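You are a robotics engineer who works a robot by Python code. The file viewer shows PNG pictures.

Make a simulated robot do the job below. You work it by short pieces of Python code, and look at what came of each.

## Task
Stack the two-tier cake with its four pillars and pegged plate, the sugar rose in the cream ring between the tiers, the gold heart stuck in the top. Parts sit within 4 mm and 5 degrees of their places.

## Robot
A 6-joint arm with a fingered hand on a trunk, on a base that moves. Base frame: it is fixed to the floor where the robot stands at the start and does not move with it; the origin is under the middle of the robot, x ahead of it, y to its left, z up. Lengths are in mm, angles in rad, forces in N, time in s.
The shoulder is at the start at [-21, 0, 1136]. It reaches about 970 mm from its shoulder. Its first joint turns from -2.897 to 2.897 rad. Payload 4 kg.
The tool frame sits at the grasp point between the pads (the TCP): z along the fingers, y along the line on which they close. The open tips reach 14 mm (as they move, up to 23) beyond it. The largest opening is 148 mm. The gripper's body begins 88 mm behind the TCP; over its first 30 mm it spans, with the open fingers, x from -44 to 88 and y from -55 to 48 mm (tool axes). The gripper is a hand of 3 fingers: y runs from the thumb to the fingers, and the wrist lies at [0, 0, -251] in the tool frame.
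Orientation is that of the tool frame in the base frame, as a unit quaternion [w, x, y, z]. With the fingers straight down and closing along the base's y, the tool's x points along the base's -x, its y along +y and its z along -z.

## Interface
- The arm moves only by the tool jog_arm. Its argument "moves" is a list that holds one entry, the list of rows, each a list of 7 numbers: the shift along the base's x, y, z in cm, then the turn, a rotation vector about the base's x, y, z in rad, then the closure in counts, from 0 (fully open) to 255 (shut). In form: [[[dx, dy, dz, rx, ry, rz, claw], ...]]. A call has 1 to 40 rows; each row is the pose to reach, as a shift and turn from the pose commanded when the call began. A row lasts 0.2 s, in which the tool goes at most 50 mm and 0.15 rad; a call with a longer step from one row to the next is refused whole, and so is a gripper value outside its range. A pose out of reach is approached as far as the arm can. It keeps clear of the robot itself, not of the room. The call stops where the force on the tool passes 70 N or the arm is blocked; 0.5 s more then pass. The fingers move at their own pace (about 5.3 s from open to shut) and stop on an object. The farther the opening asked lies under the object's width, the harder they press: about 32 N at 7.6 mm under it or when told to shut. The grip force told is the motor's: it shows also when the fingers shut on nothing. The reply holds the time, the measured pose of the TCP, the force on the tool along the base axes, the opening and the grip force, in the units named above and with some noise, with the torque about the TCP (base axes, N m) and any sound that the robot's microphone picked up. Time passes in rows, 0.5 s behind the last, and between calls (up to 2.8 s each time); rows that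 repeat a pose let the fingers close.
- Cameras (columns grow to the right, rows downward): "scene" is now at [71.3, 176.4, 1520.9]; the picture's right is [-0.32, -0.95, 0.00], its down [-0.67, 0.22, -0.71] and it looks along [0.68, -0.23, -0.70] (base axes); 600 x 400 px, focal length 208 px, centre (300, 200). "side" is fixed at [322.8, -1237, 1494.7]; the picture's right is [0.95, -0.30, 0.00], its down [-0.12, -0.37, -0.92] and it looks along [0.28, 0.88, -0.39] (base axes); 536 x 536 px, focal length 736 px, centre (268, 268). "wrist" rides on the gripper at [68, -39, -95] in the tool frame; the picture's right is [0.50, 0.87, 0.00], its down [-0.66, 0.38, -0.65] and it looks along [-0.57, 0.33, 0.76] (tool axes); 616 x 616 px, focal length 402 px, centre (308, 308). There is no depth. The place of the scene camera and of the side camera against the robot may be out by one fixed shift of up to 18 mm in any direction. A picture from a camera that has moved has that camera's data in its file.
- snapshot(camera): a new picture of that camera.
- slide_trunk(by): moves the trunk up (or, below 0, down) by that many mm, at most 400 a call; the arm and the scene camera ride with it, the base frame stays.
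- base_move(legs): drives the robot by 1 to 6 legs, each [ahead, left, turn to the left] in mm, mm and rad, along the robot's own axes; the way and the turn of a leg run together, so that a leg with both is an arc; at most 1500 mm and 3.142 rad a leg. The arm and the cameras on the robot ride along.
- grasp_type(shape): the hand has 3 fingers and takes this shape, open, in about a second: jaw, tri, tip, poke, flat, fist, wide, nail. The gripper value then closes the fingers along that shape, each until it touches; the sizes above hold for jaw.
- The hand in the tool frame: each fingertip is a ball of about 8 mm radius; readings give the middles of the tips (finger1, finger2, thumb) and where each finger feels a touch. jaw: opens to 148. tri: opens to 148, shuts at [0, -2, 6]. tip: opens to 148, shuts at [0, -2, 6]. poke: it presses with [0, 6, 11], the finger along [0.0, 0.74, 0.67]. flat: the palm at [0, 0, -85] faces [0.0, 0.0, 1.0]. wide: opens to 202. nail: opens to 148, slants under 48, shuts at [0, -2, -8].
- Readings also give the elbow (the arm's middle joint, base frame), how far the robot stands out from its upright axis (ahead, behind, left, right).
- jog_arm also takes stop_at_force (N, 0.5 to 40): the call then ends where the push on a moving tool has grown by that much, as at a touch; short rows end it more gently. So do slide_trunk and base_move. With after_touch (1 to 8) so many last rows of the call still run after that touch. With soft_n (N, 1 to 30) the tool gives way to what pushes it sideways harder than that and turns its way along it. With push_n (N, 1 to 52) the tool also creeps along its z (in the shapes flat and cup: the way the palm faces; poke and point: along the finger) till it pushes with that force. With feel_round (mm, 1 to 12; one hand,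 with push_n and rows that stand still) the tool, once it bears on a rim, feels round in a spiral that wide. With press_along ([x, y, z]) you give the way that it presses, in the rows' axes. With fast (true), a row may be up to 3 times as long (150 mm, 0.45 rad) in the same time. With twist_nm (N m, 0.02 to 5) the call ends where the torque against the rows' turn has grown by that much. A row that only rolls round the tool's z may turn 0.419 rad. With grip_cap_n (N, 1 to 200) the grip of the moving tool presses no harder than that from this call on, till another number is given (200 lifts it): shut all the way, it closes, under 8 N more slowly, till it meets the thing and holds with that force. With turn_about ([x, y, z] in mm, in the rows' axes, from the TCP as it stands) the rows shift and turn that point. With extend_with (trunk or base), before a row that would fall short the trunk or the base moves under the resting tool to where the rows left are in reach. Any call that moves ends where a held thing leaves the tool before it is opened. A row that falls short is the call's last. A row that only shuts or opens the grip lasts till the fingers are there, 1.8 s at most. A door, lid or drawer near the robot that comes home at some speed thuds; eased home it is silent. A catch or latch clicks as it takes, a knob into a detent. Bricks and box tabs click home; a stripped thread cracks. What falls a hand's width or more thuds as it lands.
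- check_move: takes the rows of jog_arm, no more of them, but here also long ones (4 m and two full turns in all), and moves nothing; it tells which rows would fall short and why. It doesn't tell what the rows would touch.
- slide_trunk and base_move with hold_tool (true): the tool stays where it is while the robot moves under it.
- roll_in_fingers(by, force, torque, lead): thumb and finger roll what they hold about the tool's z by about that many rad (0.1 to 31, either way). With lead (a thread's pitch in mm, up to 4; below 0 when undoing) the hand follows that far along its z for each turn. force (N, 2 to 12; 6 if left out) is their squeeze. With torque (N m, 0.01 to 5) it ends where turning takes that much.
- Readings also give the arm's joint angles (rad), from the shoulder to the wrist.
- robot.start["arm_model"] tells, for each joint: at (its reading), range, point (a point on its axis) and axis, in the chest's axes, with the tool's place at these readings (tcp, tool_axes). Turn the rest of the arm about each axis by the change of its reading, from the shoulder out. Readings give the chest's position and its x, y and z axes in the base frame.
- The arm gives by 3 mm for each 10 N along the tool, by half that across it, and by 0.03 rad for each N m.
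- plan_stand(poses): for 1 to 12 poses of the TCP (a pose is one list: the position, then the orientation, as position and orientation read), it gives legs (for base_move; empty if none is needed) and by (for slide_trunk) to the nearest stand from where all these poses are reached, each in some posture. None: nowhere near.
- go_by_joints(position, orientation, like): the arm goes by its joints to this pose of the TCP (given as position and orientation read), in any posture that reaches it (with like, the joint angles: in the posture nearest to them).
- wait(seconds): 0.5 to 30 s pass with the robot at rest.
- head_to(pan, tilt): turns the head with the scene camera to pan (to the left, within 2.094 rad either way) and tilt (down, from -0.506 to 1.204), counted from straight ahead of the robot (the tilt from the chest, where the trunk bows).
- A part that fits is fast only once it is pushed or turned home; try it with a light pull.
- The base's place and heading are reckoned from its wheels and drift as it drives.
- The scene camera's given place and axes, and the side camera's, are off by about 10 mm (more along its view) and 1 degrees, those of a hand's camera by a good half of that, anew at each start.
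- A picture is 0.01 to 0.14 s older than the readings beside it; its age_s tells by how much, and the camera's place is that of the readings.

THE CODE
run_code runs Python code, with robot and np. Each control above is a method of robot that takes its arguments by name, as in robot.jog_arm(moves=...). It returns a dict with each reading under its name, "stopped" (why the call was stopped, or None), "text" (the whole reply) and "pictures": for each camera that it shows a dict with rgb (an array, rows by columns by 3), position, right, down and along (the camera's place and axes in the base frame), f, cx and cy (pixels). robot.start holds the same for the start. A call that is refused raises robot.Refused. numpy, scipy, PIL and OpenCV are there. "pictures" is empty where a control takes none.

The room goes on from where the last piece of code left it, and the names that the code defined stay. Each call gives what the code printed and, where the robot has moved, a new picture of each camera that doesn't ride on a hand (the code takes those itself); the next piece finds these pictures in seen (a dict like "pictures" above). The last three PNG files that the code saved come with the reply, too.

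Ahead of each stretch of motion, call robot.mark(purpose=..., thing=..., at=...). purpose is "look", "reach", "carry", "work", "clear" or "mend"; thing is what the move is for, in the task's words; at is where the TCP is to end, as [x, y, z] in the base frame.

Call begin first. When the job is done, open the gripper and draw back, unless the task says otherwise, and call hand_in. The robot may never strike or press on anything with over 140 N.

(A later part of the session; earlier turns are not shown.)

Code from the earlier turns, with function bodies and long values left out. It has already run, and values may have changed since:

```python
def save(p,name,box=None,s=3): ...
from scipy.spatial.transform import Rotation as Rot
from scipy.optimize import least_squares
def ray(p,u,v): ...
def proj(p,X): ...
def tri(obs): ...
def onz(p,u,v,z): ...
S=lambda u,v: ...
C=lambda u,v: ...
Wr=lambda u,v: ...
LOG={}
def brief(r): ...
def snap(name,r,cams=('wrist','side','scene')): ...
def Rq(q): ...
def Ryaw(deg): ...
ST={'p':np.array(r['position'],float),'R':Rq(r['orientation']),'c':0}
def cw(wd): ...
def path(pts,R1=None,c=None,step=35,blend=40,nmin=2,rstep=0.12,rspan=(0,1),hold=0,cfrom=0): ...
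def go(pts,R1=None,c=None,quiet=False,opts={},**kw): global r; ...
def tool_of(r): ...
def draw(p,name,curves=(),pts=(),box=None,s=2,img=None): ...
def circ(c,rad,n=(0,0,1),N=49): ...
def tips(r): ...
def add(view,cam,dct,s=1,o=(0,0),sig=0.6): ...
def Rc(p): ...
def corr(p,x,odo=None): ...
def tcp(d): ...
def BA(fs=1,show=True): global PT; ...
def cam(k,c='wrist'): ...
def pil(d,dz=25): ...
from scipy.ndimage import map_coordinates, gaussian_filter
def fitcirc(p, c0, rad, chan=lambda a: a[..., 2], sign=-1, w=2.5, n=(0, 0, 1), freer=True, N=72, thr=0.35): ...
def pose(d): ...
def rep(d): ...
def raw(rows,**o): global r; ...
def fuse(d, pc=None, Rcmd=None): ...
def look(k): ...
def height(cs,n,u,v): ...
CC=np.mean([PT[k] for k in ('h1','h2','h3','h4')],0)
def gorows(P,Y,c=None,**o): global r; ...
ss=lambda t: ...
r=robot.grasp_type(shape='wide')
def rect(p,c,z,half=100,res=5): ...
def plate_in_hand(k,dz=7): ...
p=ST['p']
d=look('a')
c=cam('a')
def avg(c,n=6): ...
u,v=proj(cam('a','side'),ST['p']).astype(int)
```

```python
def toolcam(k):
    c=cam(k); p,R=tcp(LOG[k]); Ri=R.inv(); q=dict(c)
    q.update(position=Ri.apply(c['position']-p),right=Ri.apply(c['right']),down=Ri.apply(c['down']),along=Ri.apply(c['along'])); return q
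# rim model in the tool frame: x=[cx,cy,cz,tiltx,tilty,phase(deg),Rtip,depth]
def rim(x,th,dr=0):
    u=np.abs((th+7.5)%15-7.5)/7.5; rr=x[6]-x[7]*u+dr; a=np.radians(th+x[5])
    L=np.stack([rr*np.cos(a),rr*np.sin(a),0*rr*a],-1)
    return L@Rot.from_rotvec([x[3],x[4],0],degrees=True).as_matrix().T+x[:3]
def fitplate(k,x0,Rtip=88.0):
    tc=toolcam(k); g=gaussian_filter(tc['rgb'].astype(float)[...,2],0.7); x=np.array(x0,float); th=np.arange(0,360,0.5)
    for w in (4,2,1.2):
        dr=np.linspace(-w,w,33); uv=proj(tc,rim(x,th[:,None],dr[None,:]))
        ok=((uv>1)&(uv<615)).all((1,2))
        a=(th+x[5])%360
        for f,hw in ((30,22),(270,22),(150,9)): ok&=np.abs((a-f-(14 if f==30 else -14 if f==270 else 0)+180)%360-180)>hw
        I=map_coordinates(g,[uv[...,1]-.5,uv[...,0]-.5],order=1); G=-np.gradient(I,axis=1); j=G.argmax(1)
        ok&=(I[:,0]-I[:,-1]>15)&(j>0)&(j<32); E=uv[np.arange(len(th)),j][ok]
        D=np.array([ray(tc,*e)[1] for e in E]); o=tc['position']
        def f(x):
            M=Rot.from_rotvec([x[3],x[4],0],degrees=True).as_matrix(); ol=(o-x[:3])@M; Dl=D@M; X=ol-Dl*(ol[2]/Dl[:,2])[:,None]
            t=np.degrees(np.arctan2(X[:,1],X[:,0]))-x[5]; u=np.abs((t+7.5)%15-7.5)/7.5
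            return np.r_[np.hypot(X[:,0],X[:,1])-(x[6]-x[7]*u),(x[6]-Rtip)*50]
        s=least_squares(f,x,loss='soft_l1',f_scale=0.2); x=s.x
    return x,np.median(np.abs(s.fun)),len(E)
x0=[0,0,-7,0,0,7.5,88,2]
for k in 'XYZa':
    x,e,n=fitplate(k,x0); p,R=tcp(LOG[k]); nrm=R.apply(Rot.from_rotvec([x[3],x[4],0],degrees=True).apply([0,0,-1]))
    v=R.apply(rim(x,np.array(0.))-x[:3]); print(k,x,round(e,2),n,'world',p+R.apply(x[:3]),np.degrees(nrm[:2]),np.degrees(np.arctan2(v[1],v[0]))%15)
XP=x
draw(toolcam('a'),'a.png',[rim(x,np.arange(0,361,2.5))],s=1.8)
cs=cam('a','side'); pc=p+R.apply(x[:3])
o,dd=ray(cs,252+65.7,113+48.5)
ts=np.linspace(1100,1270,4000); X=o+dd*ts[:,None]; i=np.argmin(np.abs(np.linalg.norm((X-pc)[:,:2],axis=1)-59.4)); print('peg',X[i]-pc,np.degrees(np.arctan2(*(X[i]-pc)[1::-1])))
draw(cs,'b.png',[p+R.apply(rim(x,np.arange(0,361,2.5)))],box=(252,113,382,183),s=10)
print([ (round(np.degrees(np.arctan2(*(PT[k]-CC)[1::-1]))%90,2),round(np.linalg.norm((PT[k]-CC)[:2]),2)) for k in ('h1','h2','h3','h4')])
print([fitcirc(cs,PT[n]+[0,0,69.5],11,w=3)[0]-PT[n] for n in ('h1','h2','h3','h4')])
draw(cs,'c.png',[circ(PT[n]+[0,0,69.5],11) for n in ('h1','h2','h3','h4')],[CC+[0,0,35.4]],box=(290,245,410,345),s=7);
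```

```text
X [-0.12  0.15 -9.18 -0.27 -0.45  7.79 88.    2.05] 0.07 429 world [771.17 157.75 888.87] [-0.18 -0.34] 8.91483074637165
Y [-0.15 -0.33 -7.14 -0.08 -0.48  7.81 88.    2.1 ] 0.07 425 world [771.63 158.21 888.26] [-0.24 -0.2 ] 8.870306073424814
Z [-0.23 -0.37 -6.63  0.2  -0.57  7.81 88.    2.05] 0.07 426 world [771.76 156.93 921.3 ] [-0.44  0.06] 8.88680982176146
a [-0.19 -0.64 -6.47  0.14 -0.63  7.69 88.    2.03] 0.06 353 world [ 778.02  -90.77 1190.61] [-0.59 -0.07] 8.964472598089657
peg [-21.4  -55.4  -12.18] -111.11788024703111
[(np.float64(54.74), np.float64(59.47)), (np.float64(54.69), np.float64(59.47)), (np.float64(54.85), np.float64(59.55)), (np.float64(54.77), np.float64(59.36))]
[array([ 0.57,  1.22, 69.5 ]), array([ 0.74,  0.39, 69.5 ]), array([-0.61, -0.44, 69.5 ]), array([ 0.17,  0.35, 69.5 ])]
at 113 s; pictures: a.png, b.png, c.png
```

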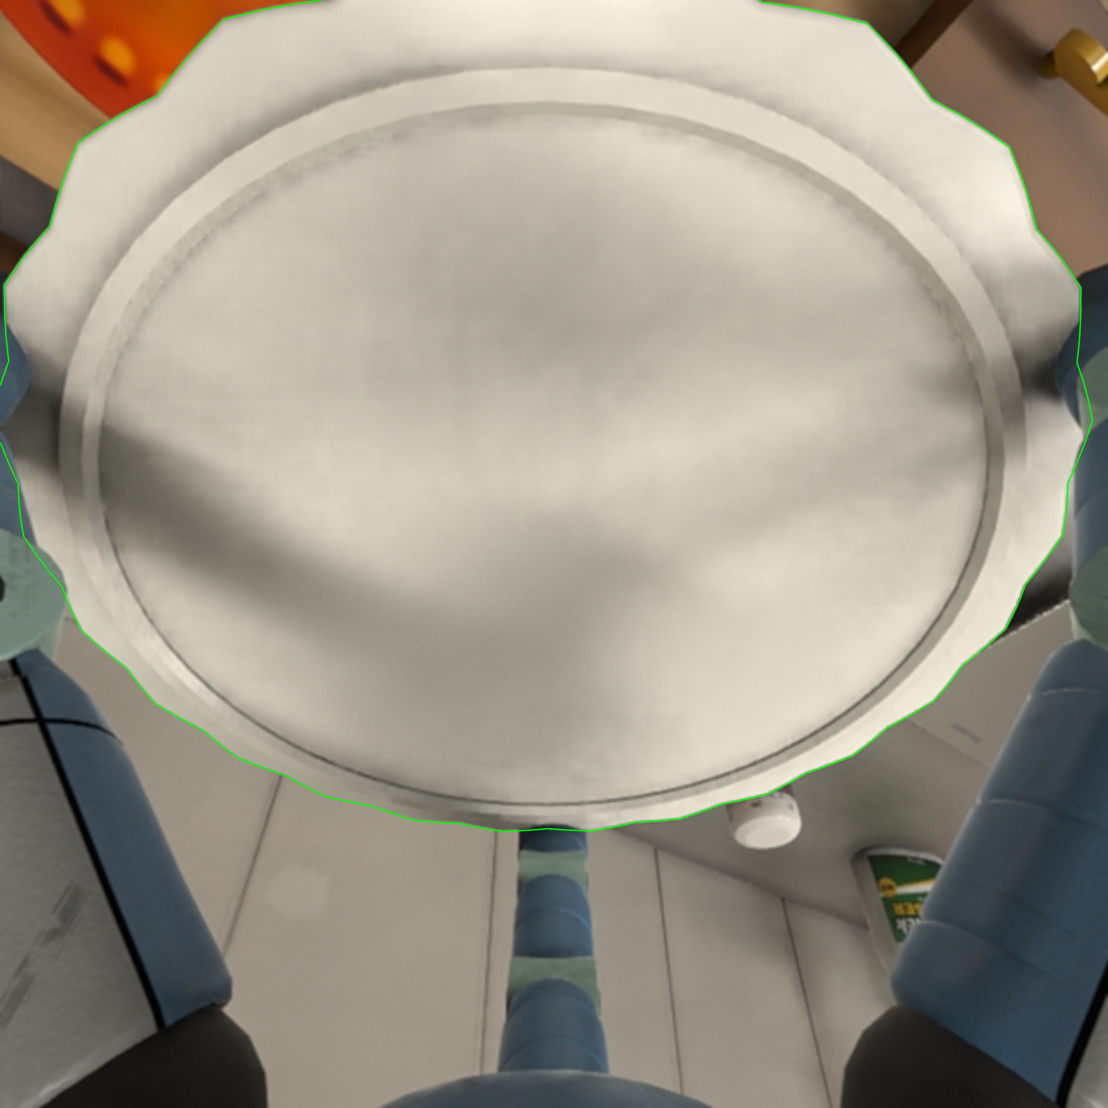

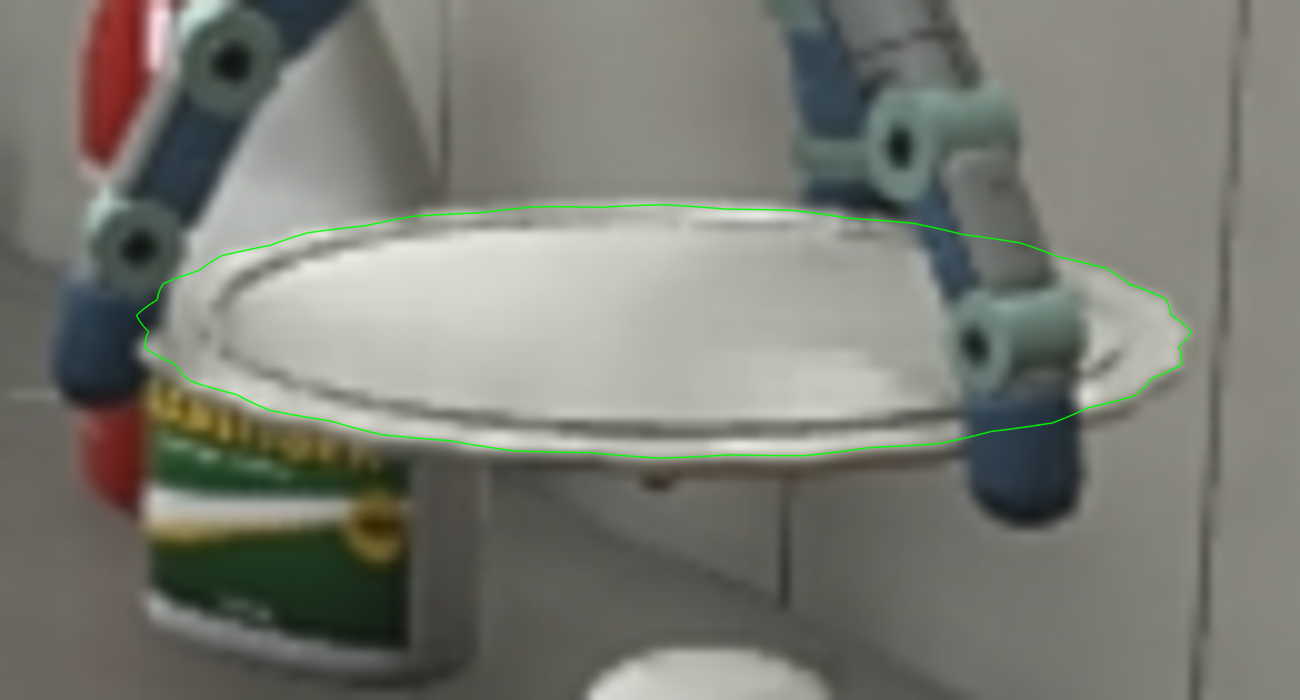

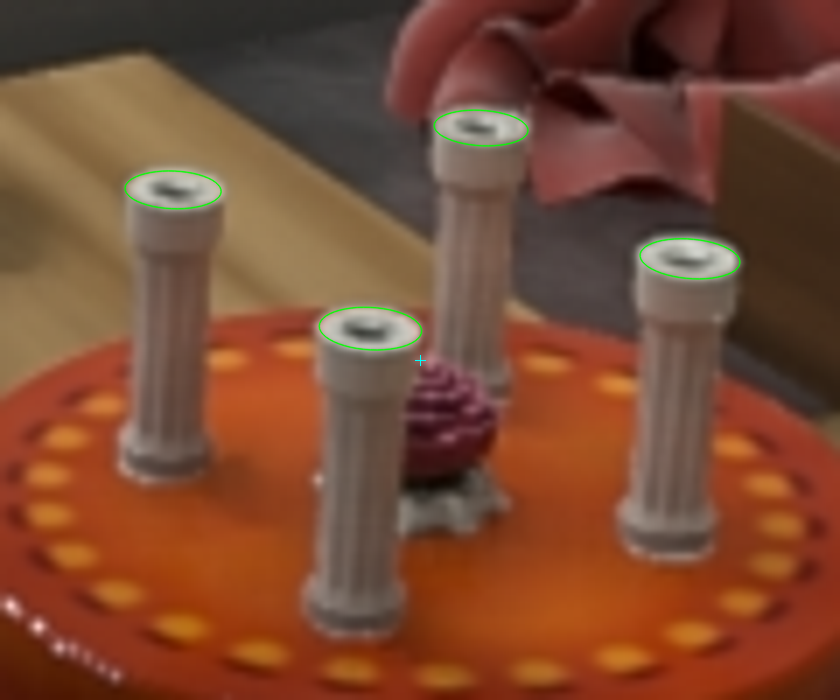

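```python
print([fitcirc(cam(k),PT[n]+[0,0,69.7],11.1,w=2)[0]-PT[n] for k,n in (('U','h3'),('U','h4'),('Q','h3'),('Q','h1'),('L','h4'))])
R1=Rot.from_rotvec([0.1,0.4,0],degrees=True)*Ryaw(2.5)
t=[781.5,-244.7,1032]
go([[t[0],t[1],1110],t],R1,step=26,blend=60,rspan=(0,0.75))
d=look('b'); d['side']['rgb']=avg('side'); d['scene']['rgb']=avg('scene')
x,e,n=fitplate('b',XP); p,R=tcp(d); v=R.apply(rim(x,np.array(0.))-x[:3]); nrm=R.apply(Rot.from_rotvec([x[3],x[4],0],degrees=True).apply([0,0,-1]))
print(x,e,n,'world',p+R.apply(x[:3]),'CC',CC,np.degrees(nrm[:2]),np.degrees(np.arctan2(v[1],v[0]))%15)
for k in 'IUQ': print(k,fitcirc(cam(k),CC-[0,0,3],108,chan=lambda a:(a[...,0]-a[...,1])/(a[...,0]+10),w=4,N=180))
cs=cam('b','side')
draw(cs,'b.png',[p+R.apply(rim(x,np.arange(0,361,2.5)))]+[circ(PT[n]+[0,0,69.5],11) for n in ('h3',)],box=(275,230,425,345),s=8)
draw(cam('b'),'a.png',[circ(CC-[0,0,3],108)],s=1.5);
```

```text
[array([-0.66, -0.24, 69.7 ]), array([ 0.08,  0.47, 69.7 ]), array([ 0.08, -1.05, 69.7 ]), array([ 0.57, -1.09, 69.7 ]), array([ 0.58,  0.2 , 69.7 ])]
14 rows; cmd [ 781.5 -244.7 1032. ]
{'stopped': None, 'clock': 116.7, 'position': [780.6, -244.2, 1032.4], 'orientation': [-0.005, -0.021, 1.0, 0.001], 'wrist_force': [-0.1, -0.8, -1.4], 'wrist_torque': [0.01, 0.06, -0.01], 'width': 172.5, 'gripper_force': 15.2, 'fingertips': [[80.7, 46.7, -1.7], [-79.2, 45.2, -0.6], [0.6, -94.6, -1.4]], 'joint angles': [0.22, 0.426, 0.0, 1.597, 0.031, 1.011, -1.852]}
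  > touch: [[74.7, 43.2, -6.4], [-73.8, 41.4, -8.1], [-0.7, -87.5, -8.0]]
  > joints allow a turn about the tool's z of: [4.712, -1.047]
pose [ 781.47 -244.3  1031.73] err [-0.03  0.4  -0.27] [-0.02  0.1  -0.06]
[-0.25 -0.53 -6.52  0.13 -0.67  7.78 88.    2.1 ] 0.0767612432688054 423 world [ 781.81 -244.97 1038.34] CC [ 781.68 -245.03  945.33] [-0.21  0.01] 9.683349814525116
I (array([ 781.97, -244.75,  942.33]), 109.68, 112)
U (array([ 781.89, -244.46,  942.33]), 109.87, 89)
Q (array([ 783.15, -244.95,  942.33]), 110.16, 64)
at 117 s; pictures: scene, side, b.png, a.png
```

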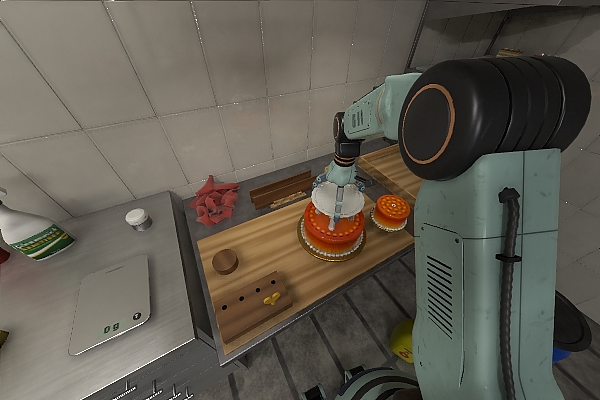

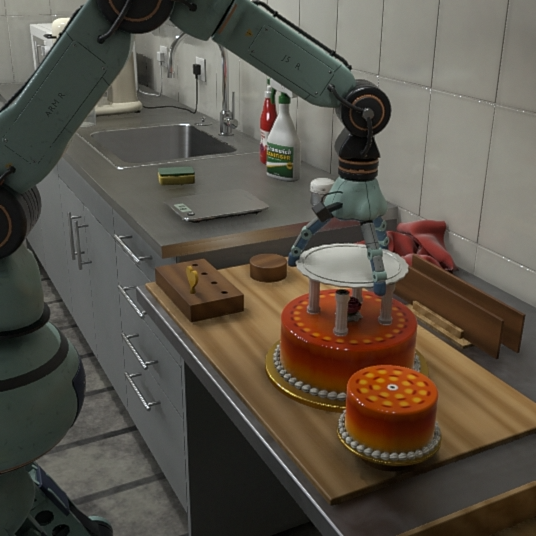

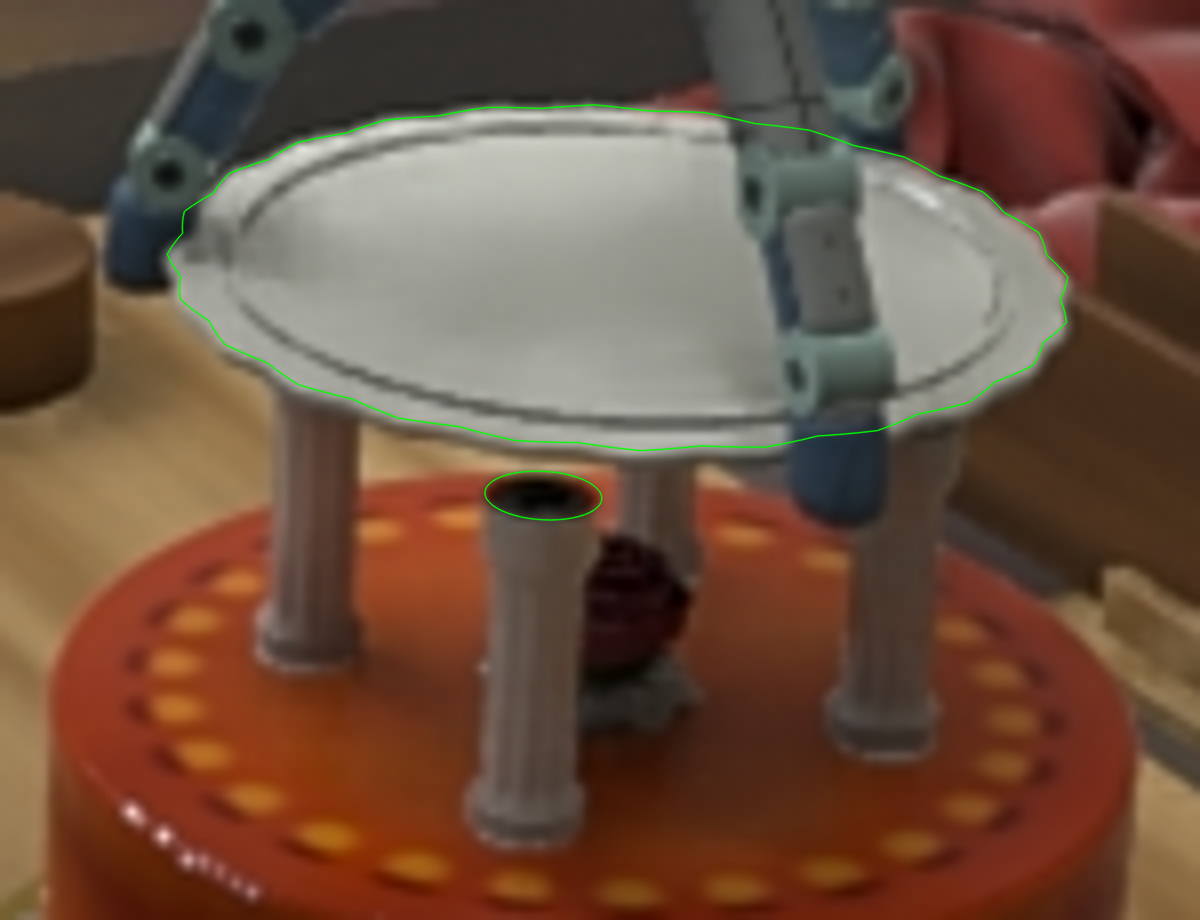

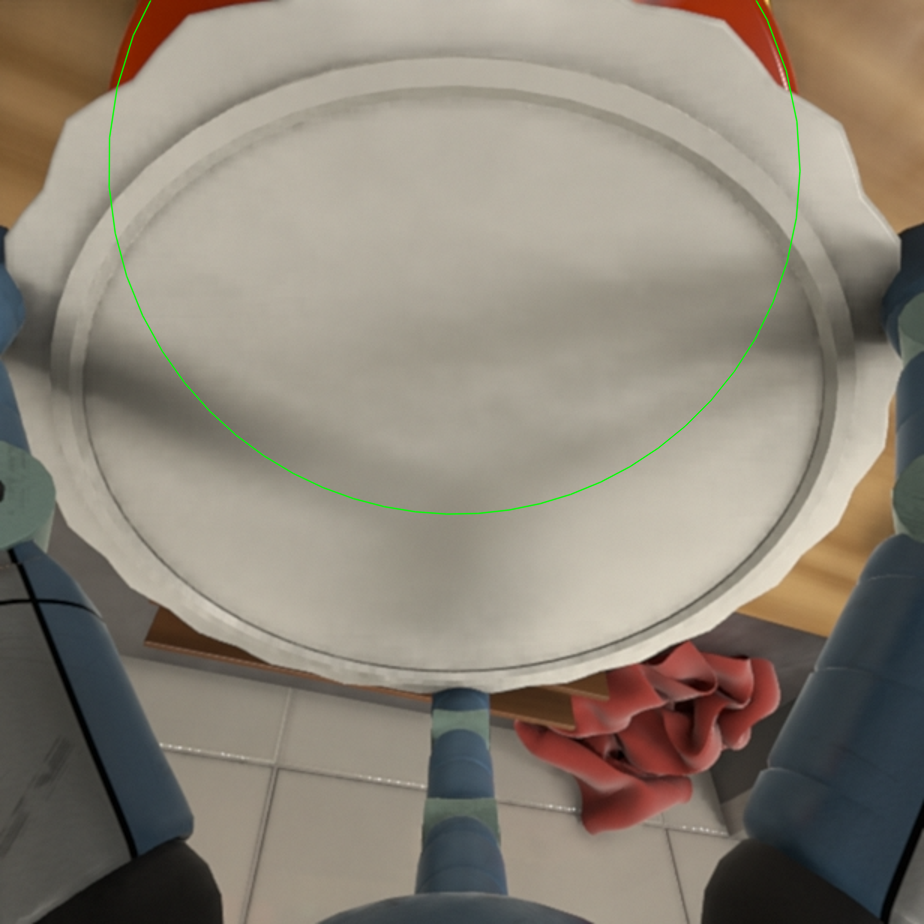

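```python
p=ST['p'].copy()
zs=[1028,1025,1023,1021,1019,1017,1015,1013,1011,1009,1007]
robot.mark(purpose='work',thing='pegged plate',at=[p[0],p[1],1012])
gorows([[p[0],p[1]-0.3,z] for z in zs],[R1]*len(zs),stop_at_force=5)
d=snap('c',r); rep(d); fuse(d); d['side']['rgb']=avg('side')
x,e,n=fitplate('c',XP); p,R=tcp(d); v=R.apply(rim(x,np.array(0.))-x[:3]); nrm=R.apply(Rot.from_rotvec([x[3],x[4],0],degrees=True).apply([0,0,-1]))
print(x,e,n,'world',p+R.apply(x[:3]),'CC',CC,np.degrees(nrm[:2]),np.degrees(np.arctan2(v[1],v[0]))%15)
cs=cam('c','side')
draw(cs,'b.png',[p+R.apply(rim(x,np.arange(0,361,2.5)))],box=(275,230,425,345),s=8);
```

```text
{'stopped': "stopped in row 11: the force on the tool changed by as much as was asked; the commanded pose now lies on the row's line, as far along as the tool got", 'clock': 119.3, 'position': [780.7, -245.7, 1012.3], 'orientation': [-0.004, -0.021, 1.0, 0.002], 'wrist_force': [0.2, 0.4, 0.4], 'wrist_torque': [0.06, -0.01, 0.0], 'width': 172.5, 'gripper_force': 14.6, 'fingertips': [[80.7, 46.7, -1.7], [-79.2, 45.2, -0.6], [0.6, -94.6, -1.4]], 'joint angles': [0.222, 0.449, 0.0, 1.616, 0.035, 0.967, -1.855]}
  > touch: [[75.4, 41.3, -7.1], [-72.7, 41.8, -8.0], [-0.2, -87.6, -8.0]]
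  > joints allow a turn about the tool's z of: [4.887, -1.047]
  > stopped in row 11: the force on the tool changed by as much as was asked; the commanded pose now lies on the row's line, as far along as the tool got
pose [ 781.32 -245.57 1011.97] err [ 0.62  0.13 -0.33] [ 0.12  0.02 -0.06]
[-0.17 -0.59 -6.68  0.01 -0.74  7.67 88.    2.06] 0.07315337797149368 422 world [ 781.56 -246.18 1018.65] CC [ 781.68 -245.03  945.33] [-0.33 -0.24] 9.767196186488121
at 119 s; pictures: scene, side, b.png
```

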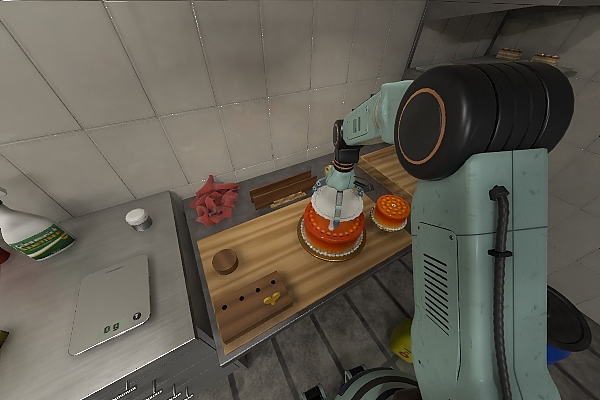

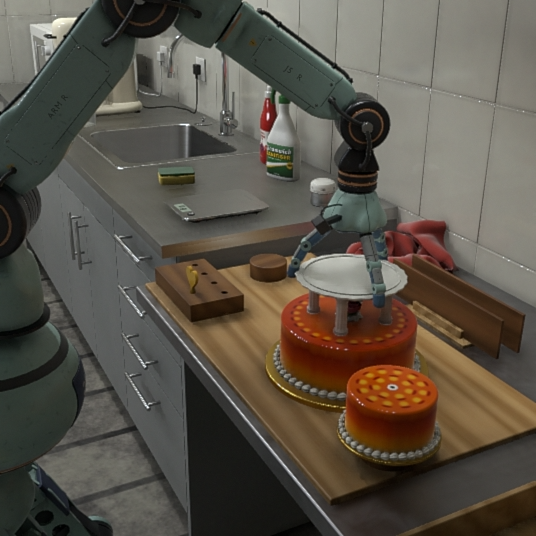

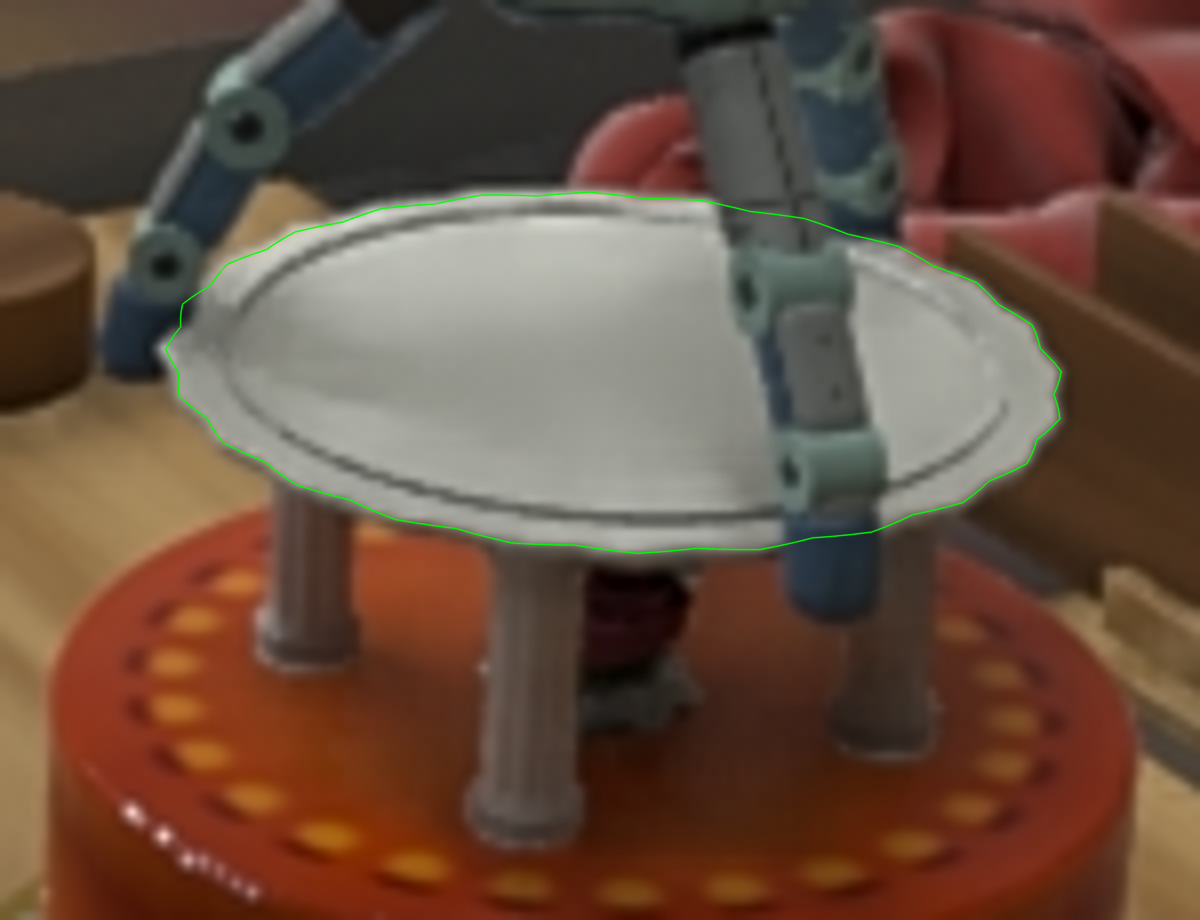

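```python
sm=PT['sm']; print(sm, fitcirc(cam('c','side'),sm,7.5,w=2.5), fitcirc(cam('B','side'),sm,7.5,w=2.5))
ST['p']=np.array([781.4,-245.3,1012.2])
robot.mark(purpose='clear',thing='pegged plate',at=[781,-245,1012])
raw([[0,0,0,5]]); print(r['stopped'],r['width'],r['wrist_force'])
assert r['width']>190
d=snap('d',r); fuse(d)
t=[sm[0],sm[1],1000]; p=ST['p']
robot.mark(purpose='reach',thing='top tier',at=[sm[0],sm[1],931])
go([[p[0],p[1],1068],[t[0],t[1],1068],t],Ryaw(2.5),255*(1-146/202),step=30,blend=40,cfrom=0.45)
d=look('e'); c=cam('e'); d['side']['rgb']=avg('side')
print(fitcirc(c,sm,7.5,w=2.5))
a=draw(c,'a.png',[circ(sm-[0,0,3],60),circ(sm,7.5),circ([*sm[:2],887],71)])
draw(cam('e','side'),'b.png',[circ(sm-[0,0,3],60),circ([*sm[:2],887],71),circ([*CC[:2],1018.8],88)],box=(260,230,480,490),s=5);
```

```text
[ 747.19 -472.6   955.03] (array([ 746.92, -473.15,  955.03]), 7.32, 56) (array([ 746.92, -473.18,  955.03]), 7.28, 57)
None 200.0 [0.7, -1.4, 0.0]
17 rows; cmd [ 747.19 -472.6  1000.  ]
{'stopped': None, 'clock': 124.2, 'position': [746.3, -472.8, 1001.3], 'orientation': [0.0, -0.022, 1.0, 0.002], 'wrist_force': [-0.7, -0.5, 0.7], 'wrist_torque': [-0.02, 0.01, 0.01], 'width': 147.5, 'gripper_force': 0.1, 'fingertips': [[69.7, 41.2, 5.9], [-70.1, 39.2, 5.9], [0.1, -80.7, 6.6]], 'joint angles': [0.625, 0.634, 0.0, 1.358, 0.084, 1.056, -2.281]}
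  > joints allow a turn about the tool's z of: [5.236, -0.698]
pose [ 746.66 -473.28 1000.09] err [-0.53 -0.68  0.09] [ 0.22  0.04 -0.  ]
(array([ 747.64, -474.13,  955.03]), 7.05, 73)
at 124 s; pictures: scene, side, a.png, b.png
```

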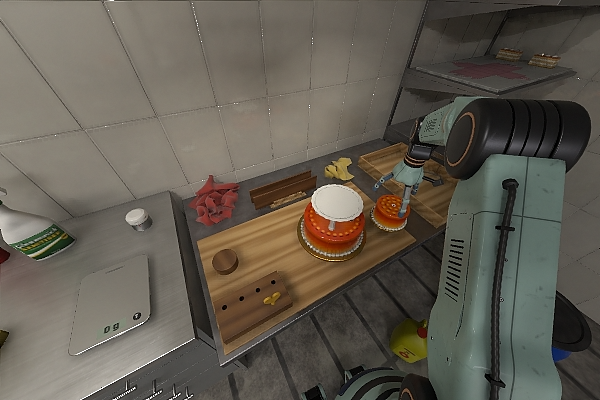

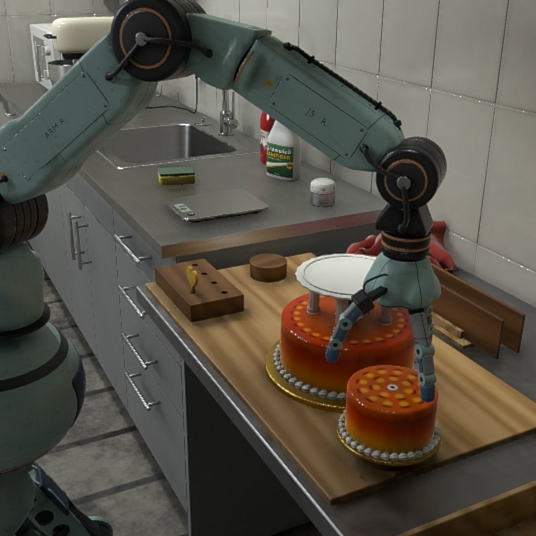

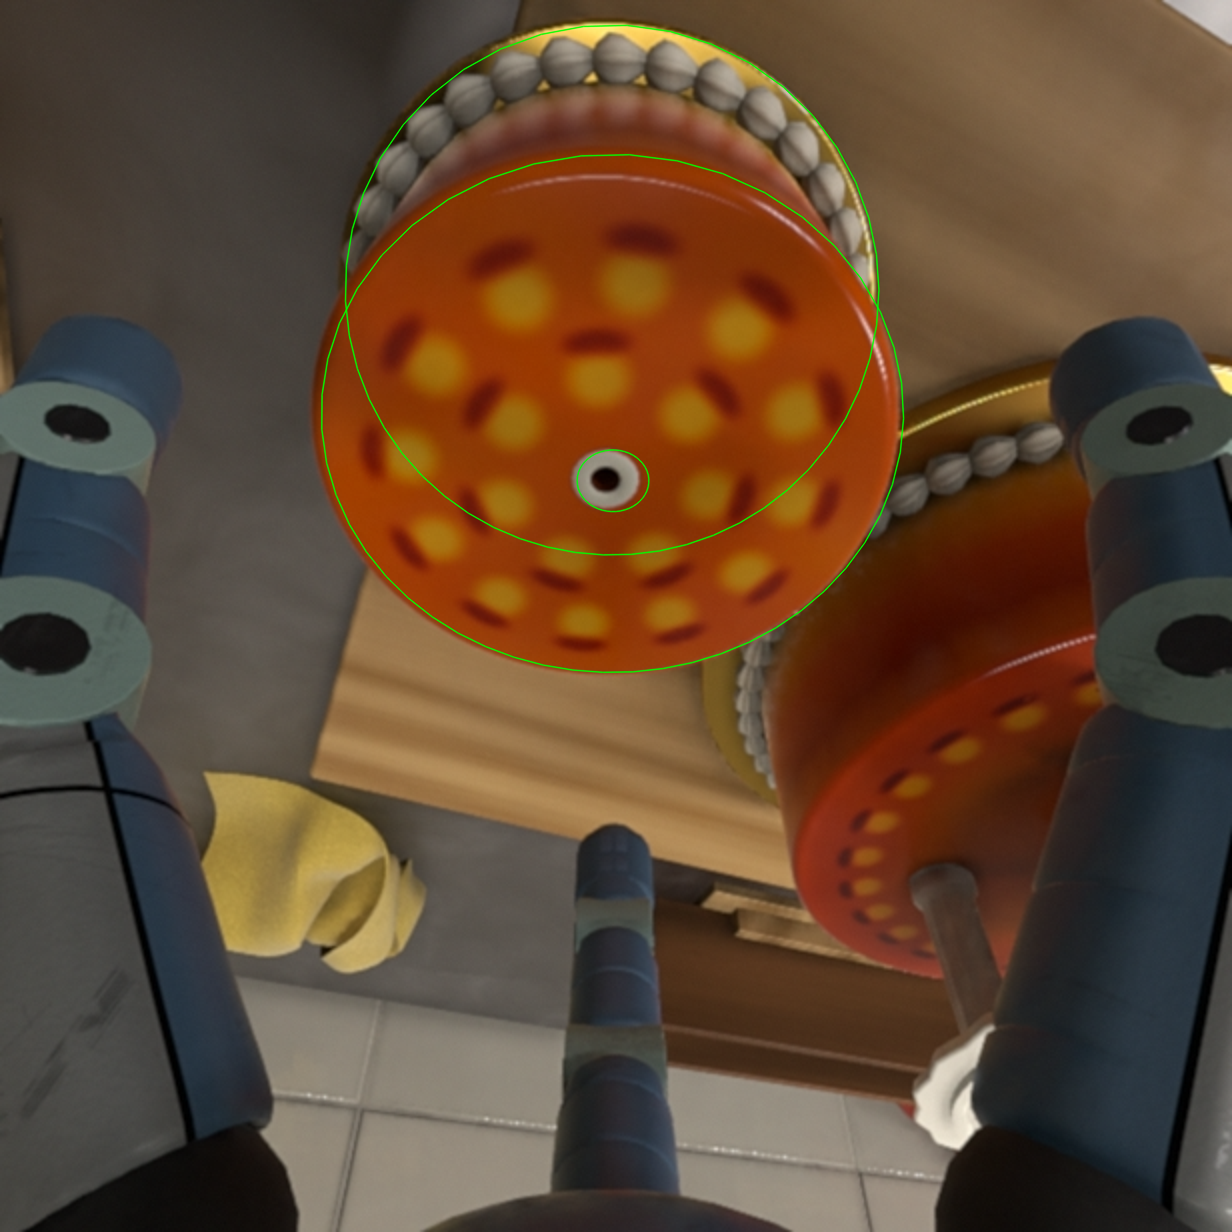

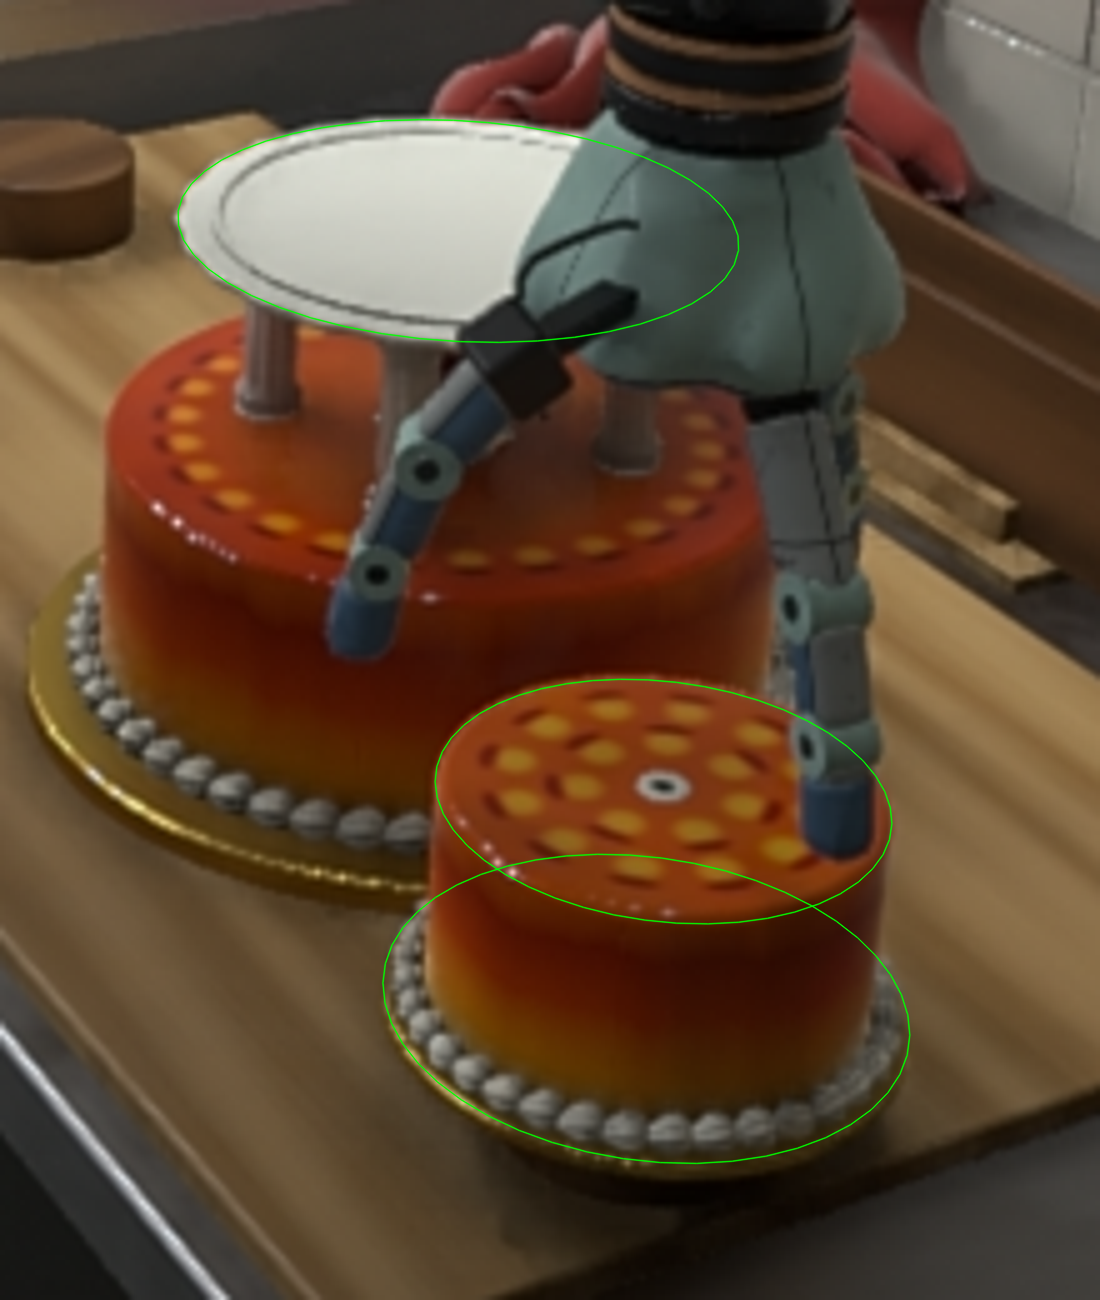

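```python
t=[748.0,-473.6,930]
robot.mark(purpose='reach',thing='top tier',at=t)
go([t],c=255*(1-135/202),step=16)
d=look('f'); print(fitcirc(cam('f'),sm,7,w=2.5)[0]-tcp(d)[0])
assert np.linalg.norm((fitcirc(cam('f'),sm,7,w=2.5)[0]-tcp(d)[0])[:2])<3
raw([[0,0,0,255]],grip_cap_n=7); brief(r)
d=look('g'); print(fitcirc(cam('g'),sm,7,w=2.5)[0]-tcp(d)[0])
a=draw(cam('g'),'a.png',[circ([*tcp(d)[0][:2],952],60)],s=1.6)
draw(cam('g','side'),'b.png',box=(300,280,480,490),s=5);
```

```text
7 rows; cmd [ 748.  -473.6  930. ]
{'stopped': None, 'clock': 126.1, 'position': [748.5, -473.0, 930.3], 'orientation': [0.0, -0.022, 1.0, 0.002], 'wrist_force': [0.2, 0.4, 0.3], 'wrist_torque': [0.04, -0.03, 0.02], 'width': 136.3, 'gripper_force': 0.1, 'fingertips': [[65.2, 37.8, 5.5], [-65.3, 36.6, 6.0], [0.8, -75.8, 5.9]], 'joint angles': [0.618, 0.73, 0.0, 1.396, 0.091, 0.922, -2.286]}
  > joints allow a turn about the tool's z of: [5.236, -0.698]
pose [ 748.76 -473.84  929.73] err [ 0.76 -0.24 -0.27] [ 0.25 -0.02 -0.01]
[ 0.19  0.2  25.21]
{'stopped': None, 'clock': 127.9, 'position': [748.6, -473.4, 930.2], 'orientation': [0.0, -0.022, 1.0, 0.003], 'wrist_force': [0.4, -0.7, -0.6], 'wrist_torque': [0.09, 0.04, 0.0], 'width': 116.6, 'gripper_force': 7.5, 'fingertips': [[58.2, 33.1, 6.0], [-53.9, 31.0, 6.0], [0.4, -66.5, 5.5]], 'joint angles': [0.618, 0.73, 0.0, 1.396, 0.093, 0.922, -2.288]}
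  > mean force: [0.09, -0.08, 0.2]
  > touch: [[53.6, 30.8, 6.1], [-49.3, 27.8, 5.3], [0.5, -61.1, 4.1]]
  > joints allow a turn about the tool's z of: [5.236, -0.698]
pose [ 748.81 -474.24  929.65] err [ 0.81 -0.64 -0.35] [ 0.34 -0.02 -0.01]
[-0.13  0.8  25.26]
at 128 s; pictures: scene, side, a.png, b.png
```

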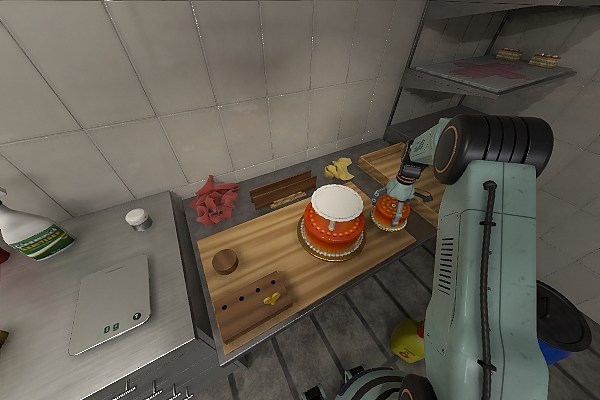

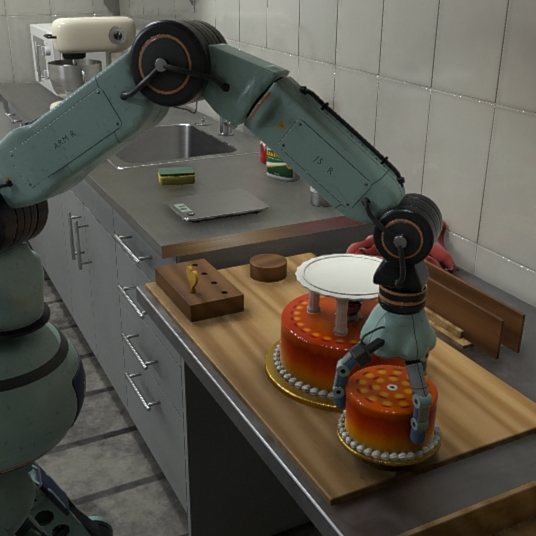

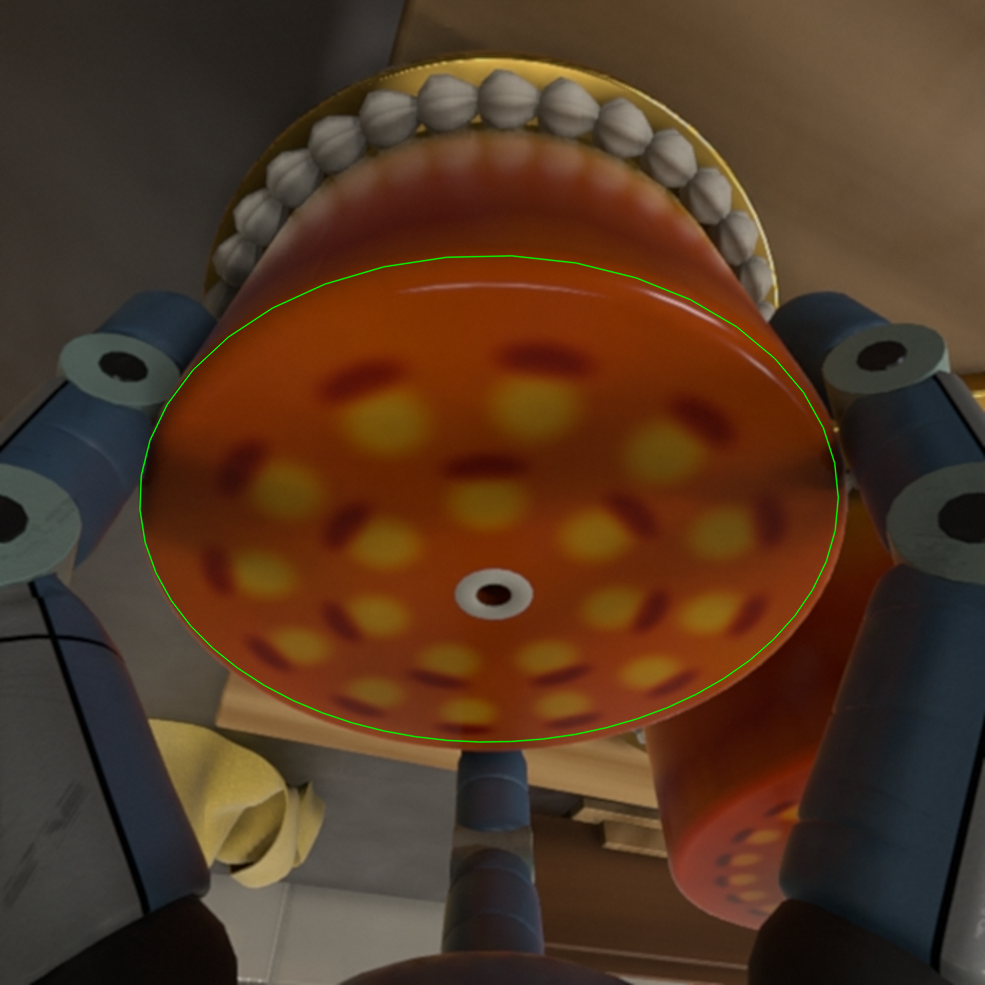

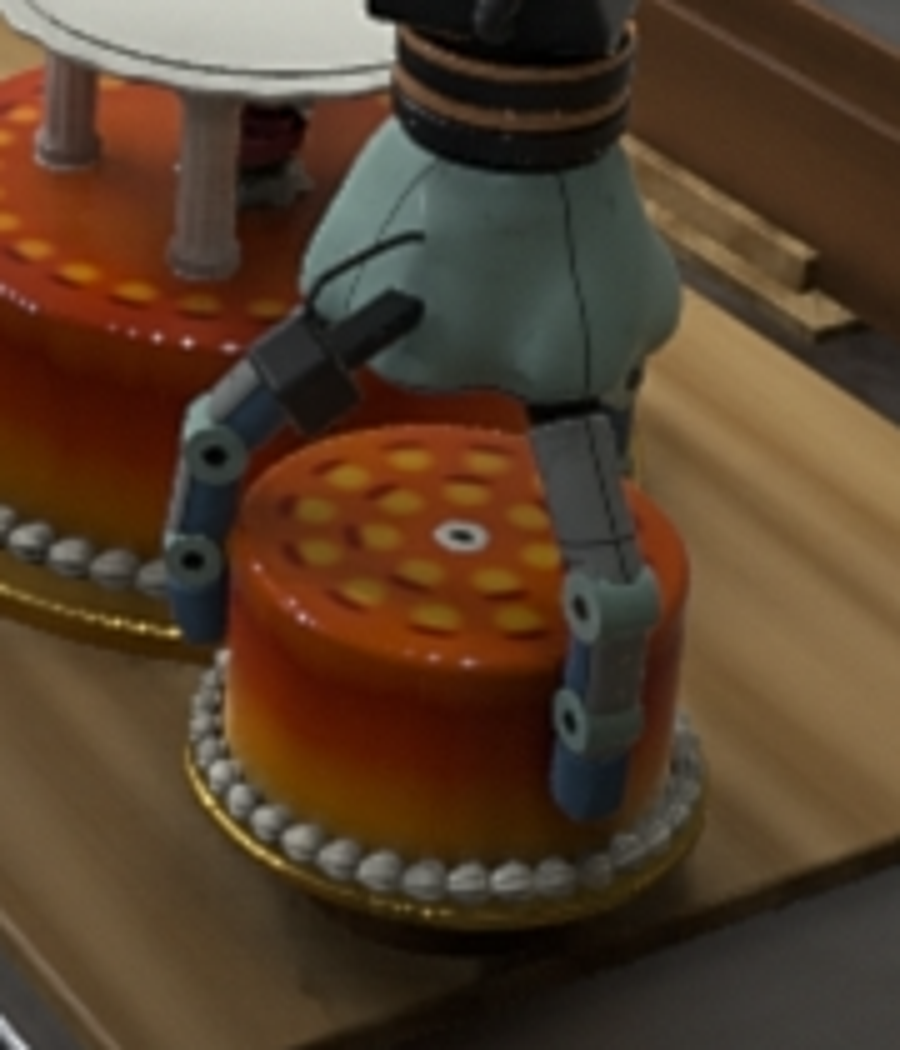

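```python
robot.mark(purpose='carry',thing='top tier',at=[782,-245,1068])
p=ST['p']
go([[p[0],p[1],945]],step=6)
d=look('h'); print(fitcirc(cam('h'),tcp(d)[0]+[0,0,25.26],7,w=3)[0]-tcp(d)[0])
a=draw(cam('h'),'a.png',[circ(tcp(d)[0]+[0,0,22.2],60)],s=1.6)
draw(cam('h','side'),'b.png',box=(300,280,480,490),s=5);
```

```text
4 rows; cmd [ 748.  -473.6  945. ]
{'stopped': None, 'clock': 129.0, 'position': [747.1, -473.8, 945.5], 'orientation': [0.0, -0.022, 1.0, 0.002], 'wrist_force': [0.4, 0.0, -4.1], 'wrist_torque': [-0.02, 0.0, 0.0], 'width': 116.3, 'gripper_force': 7.1, 'fingertips': [[58.5, 34.0, 7.4], [-53.9, 31.0, 6.0], [0.4, -66.5, 5.5]], 'joint angles': [0.621, 0.705, 0.0, 1.395, 0.091, 0.948, -2.286]}
  > touch: [[52.8, 30.8, 6.2], [-49.0, 29.7, 6.3], [0.5, -60.7, 4.8]]
  > joints allow a turn about the tool's z of: [5.236, -0.698]
pose [ 747.3  -474.38  945.44] err [-0.7  -0.78  0.44] [ 0.2  -0.02  0.01]
[-0.81  0.88 25.26]
at 129 s; pictures: scene, side, a.png, b.png
```

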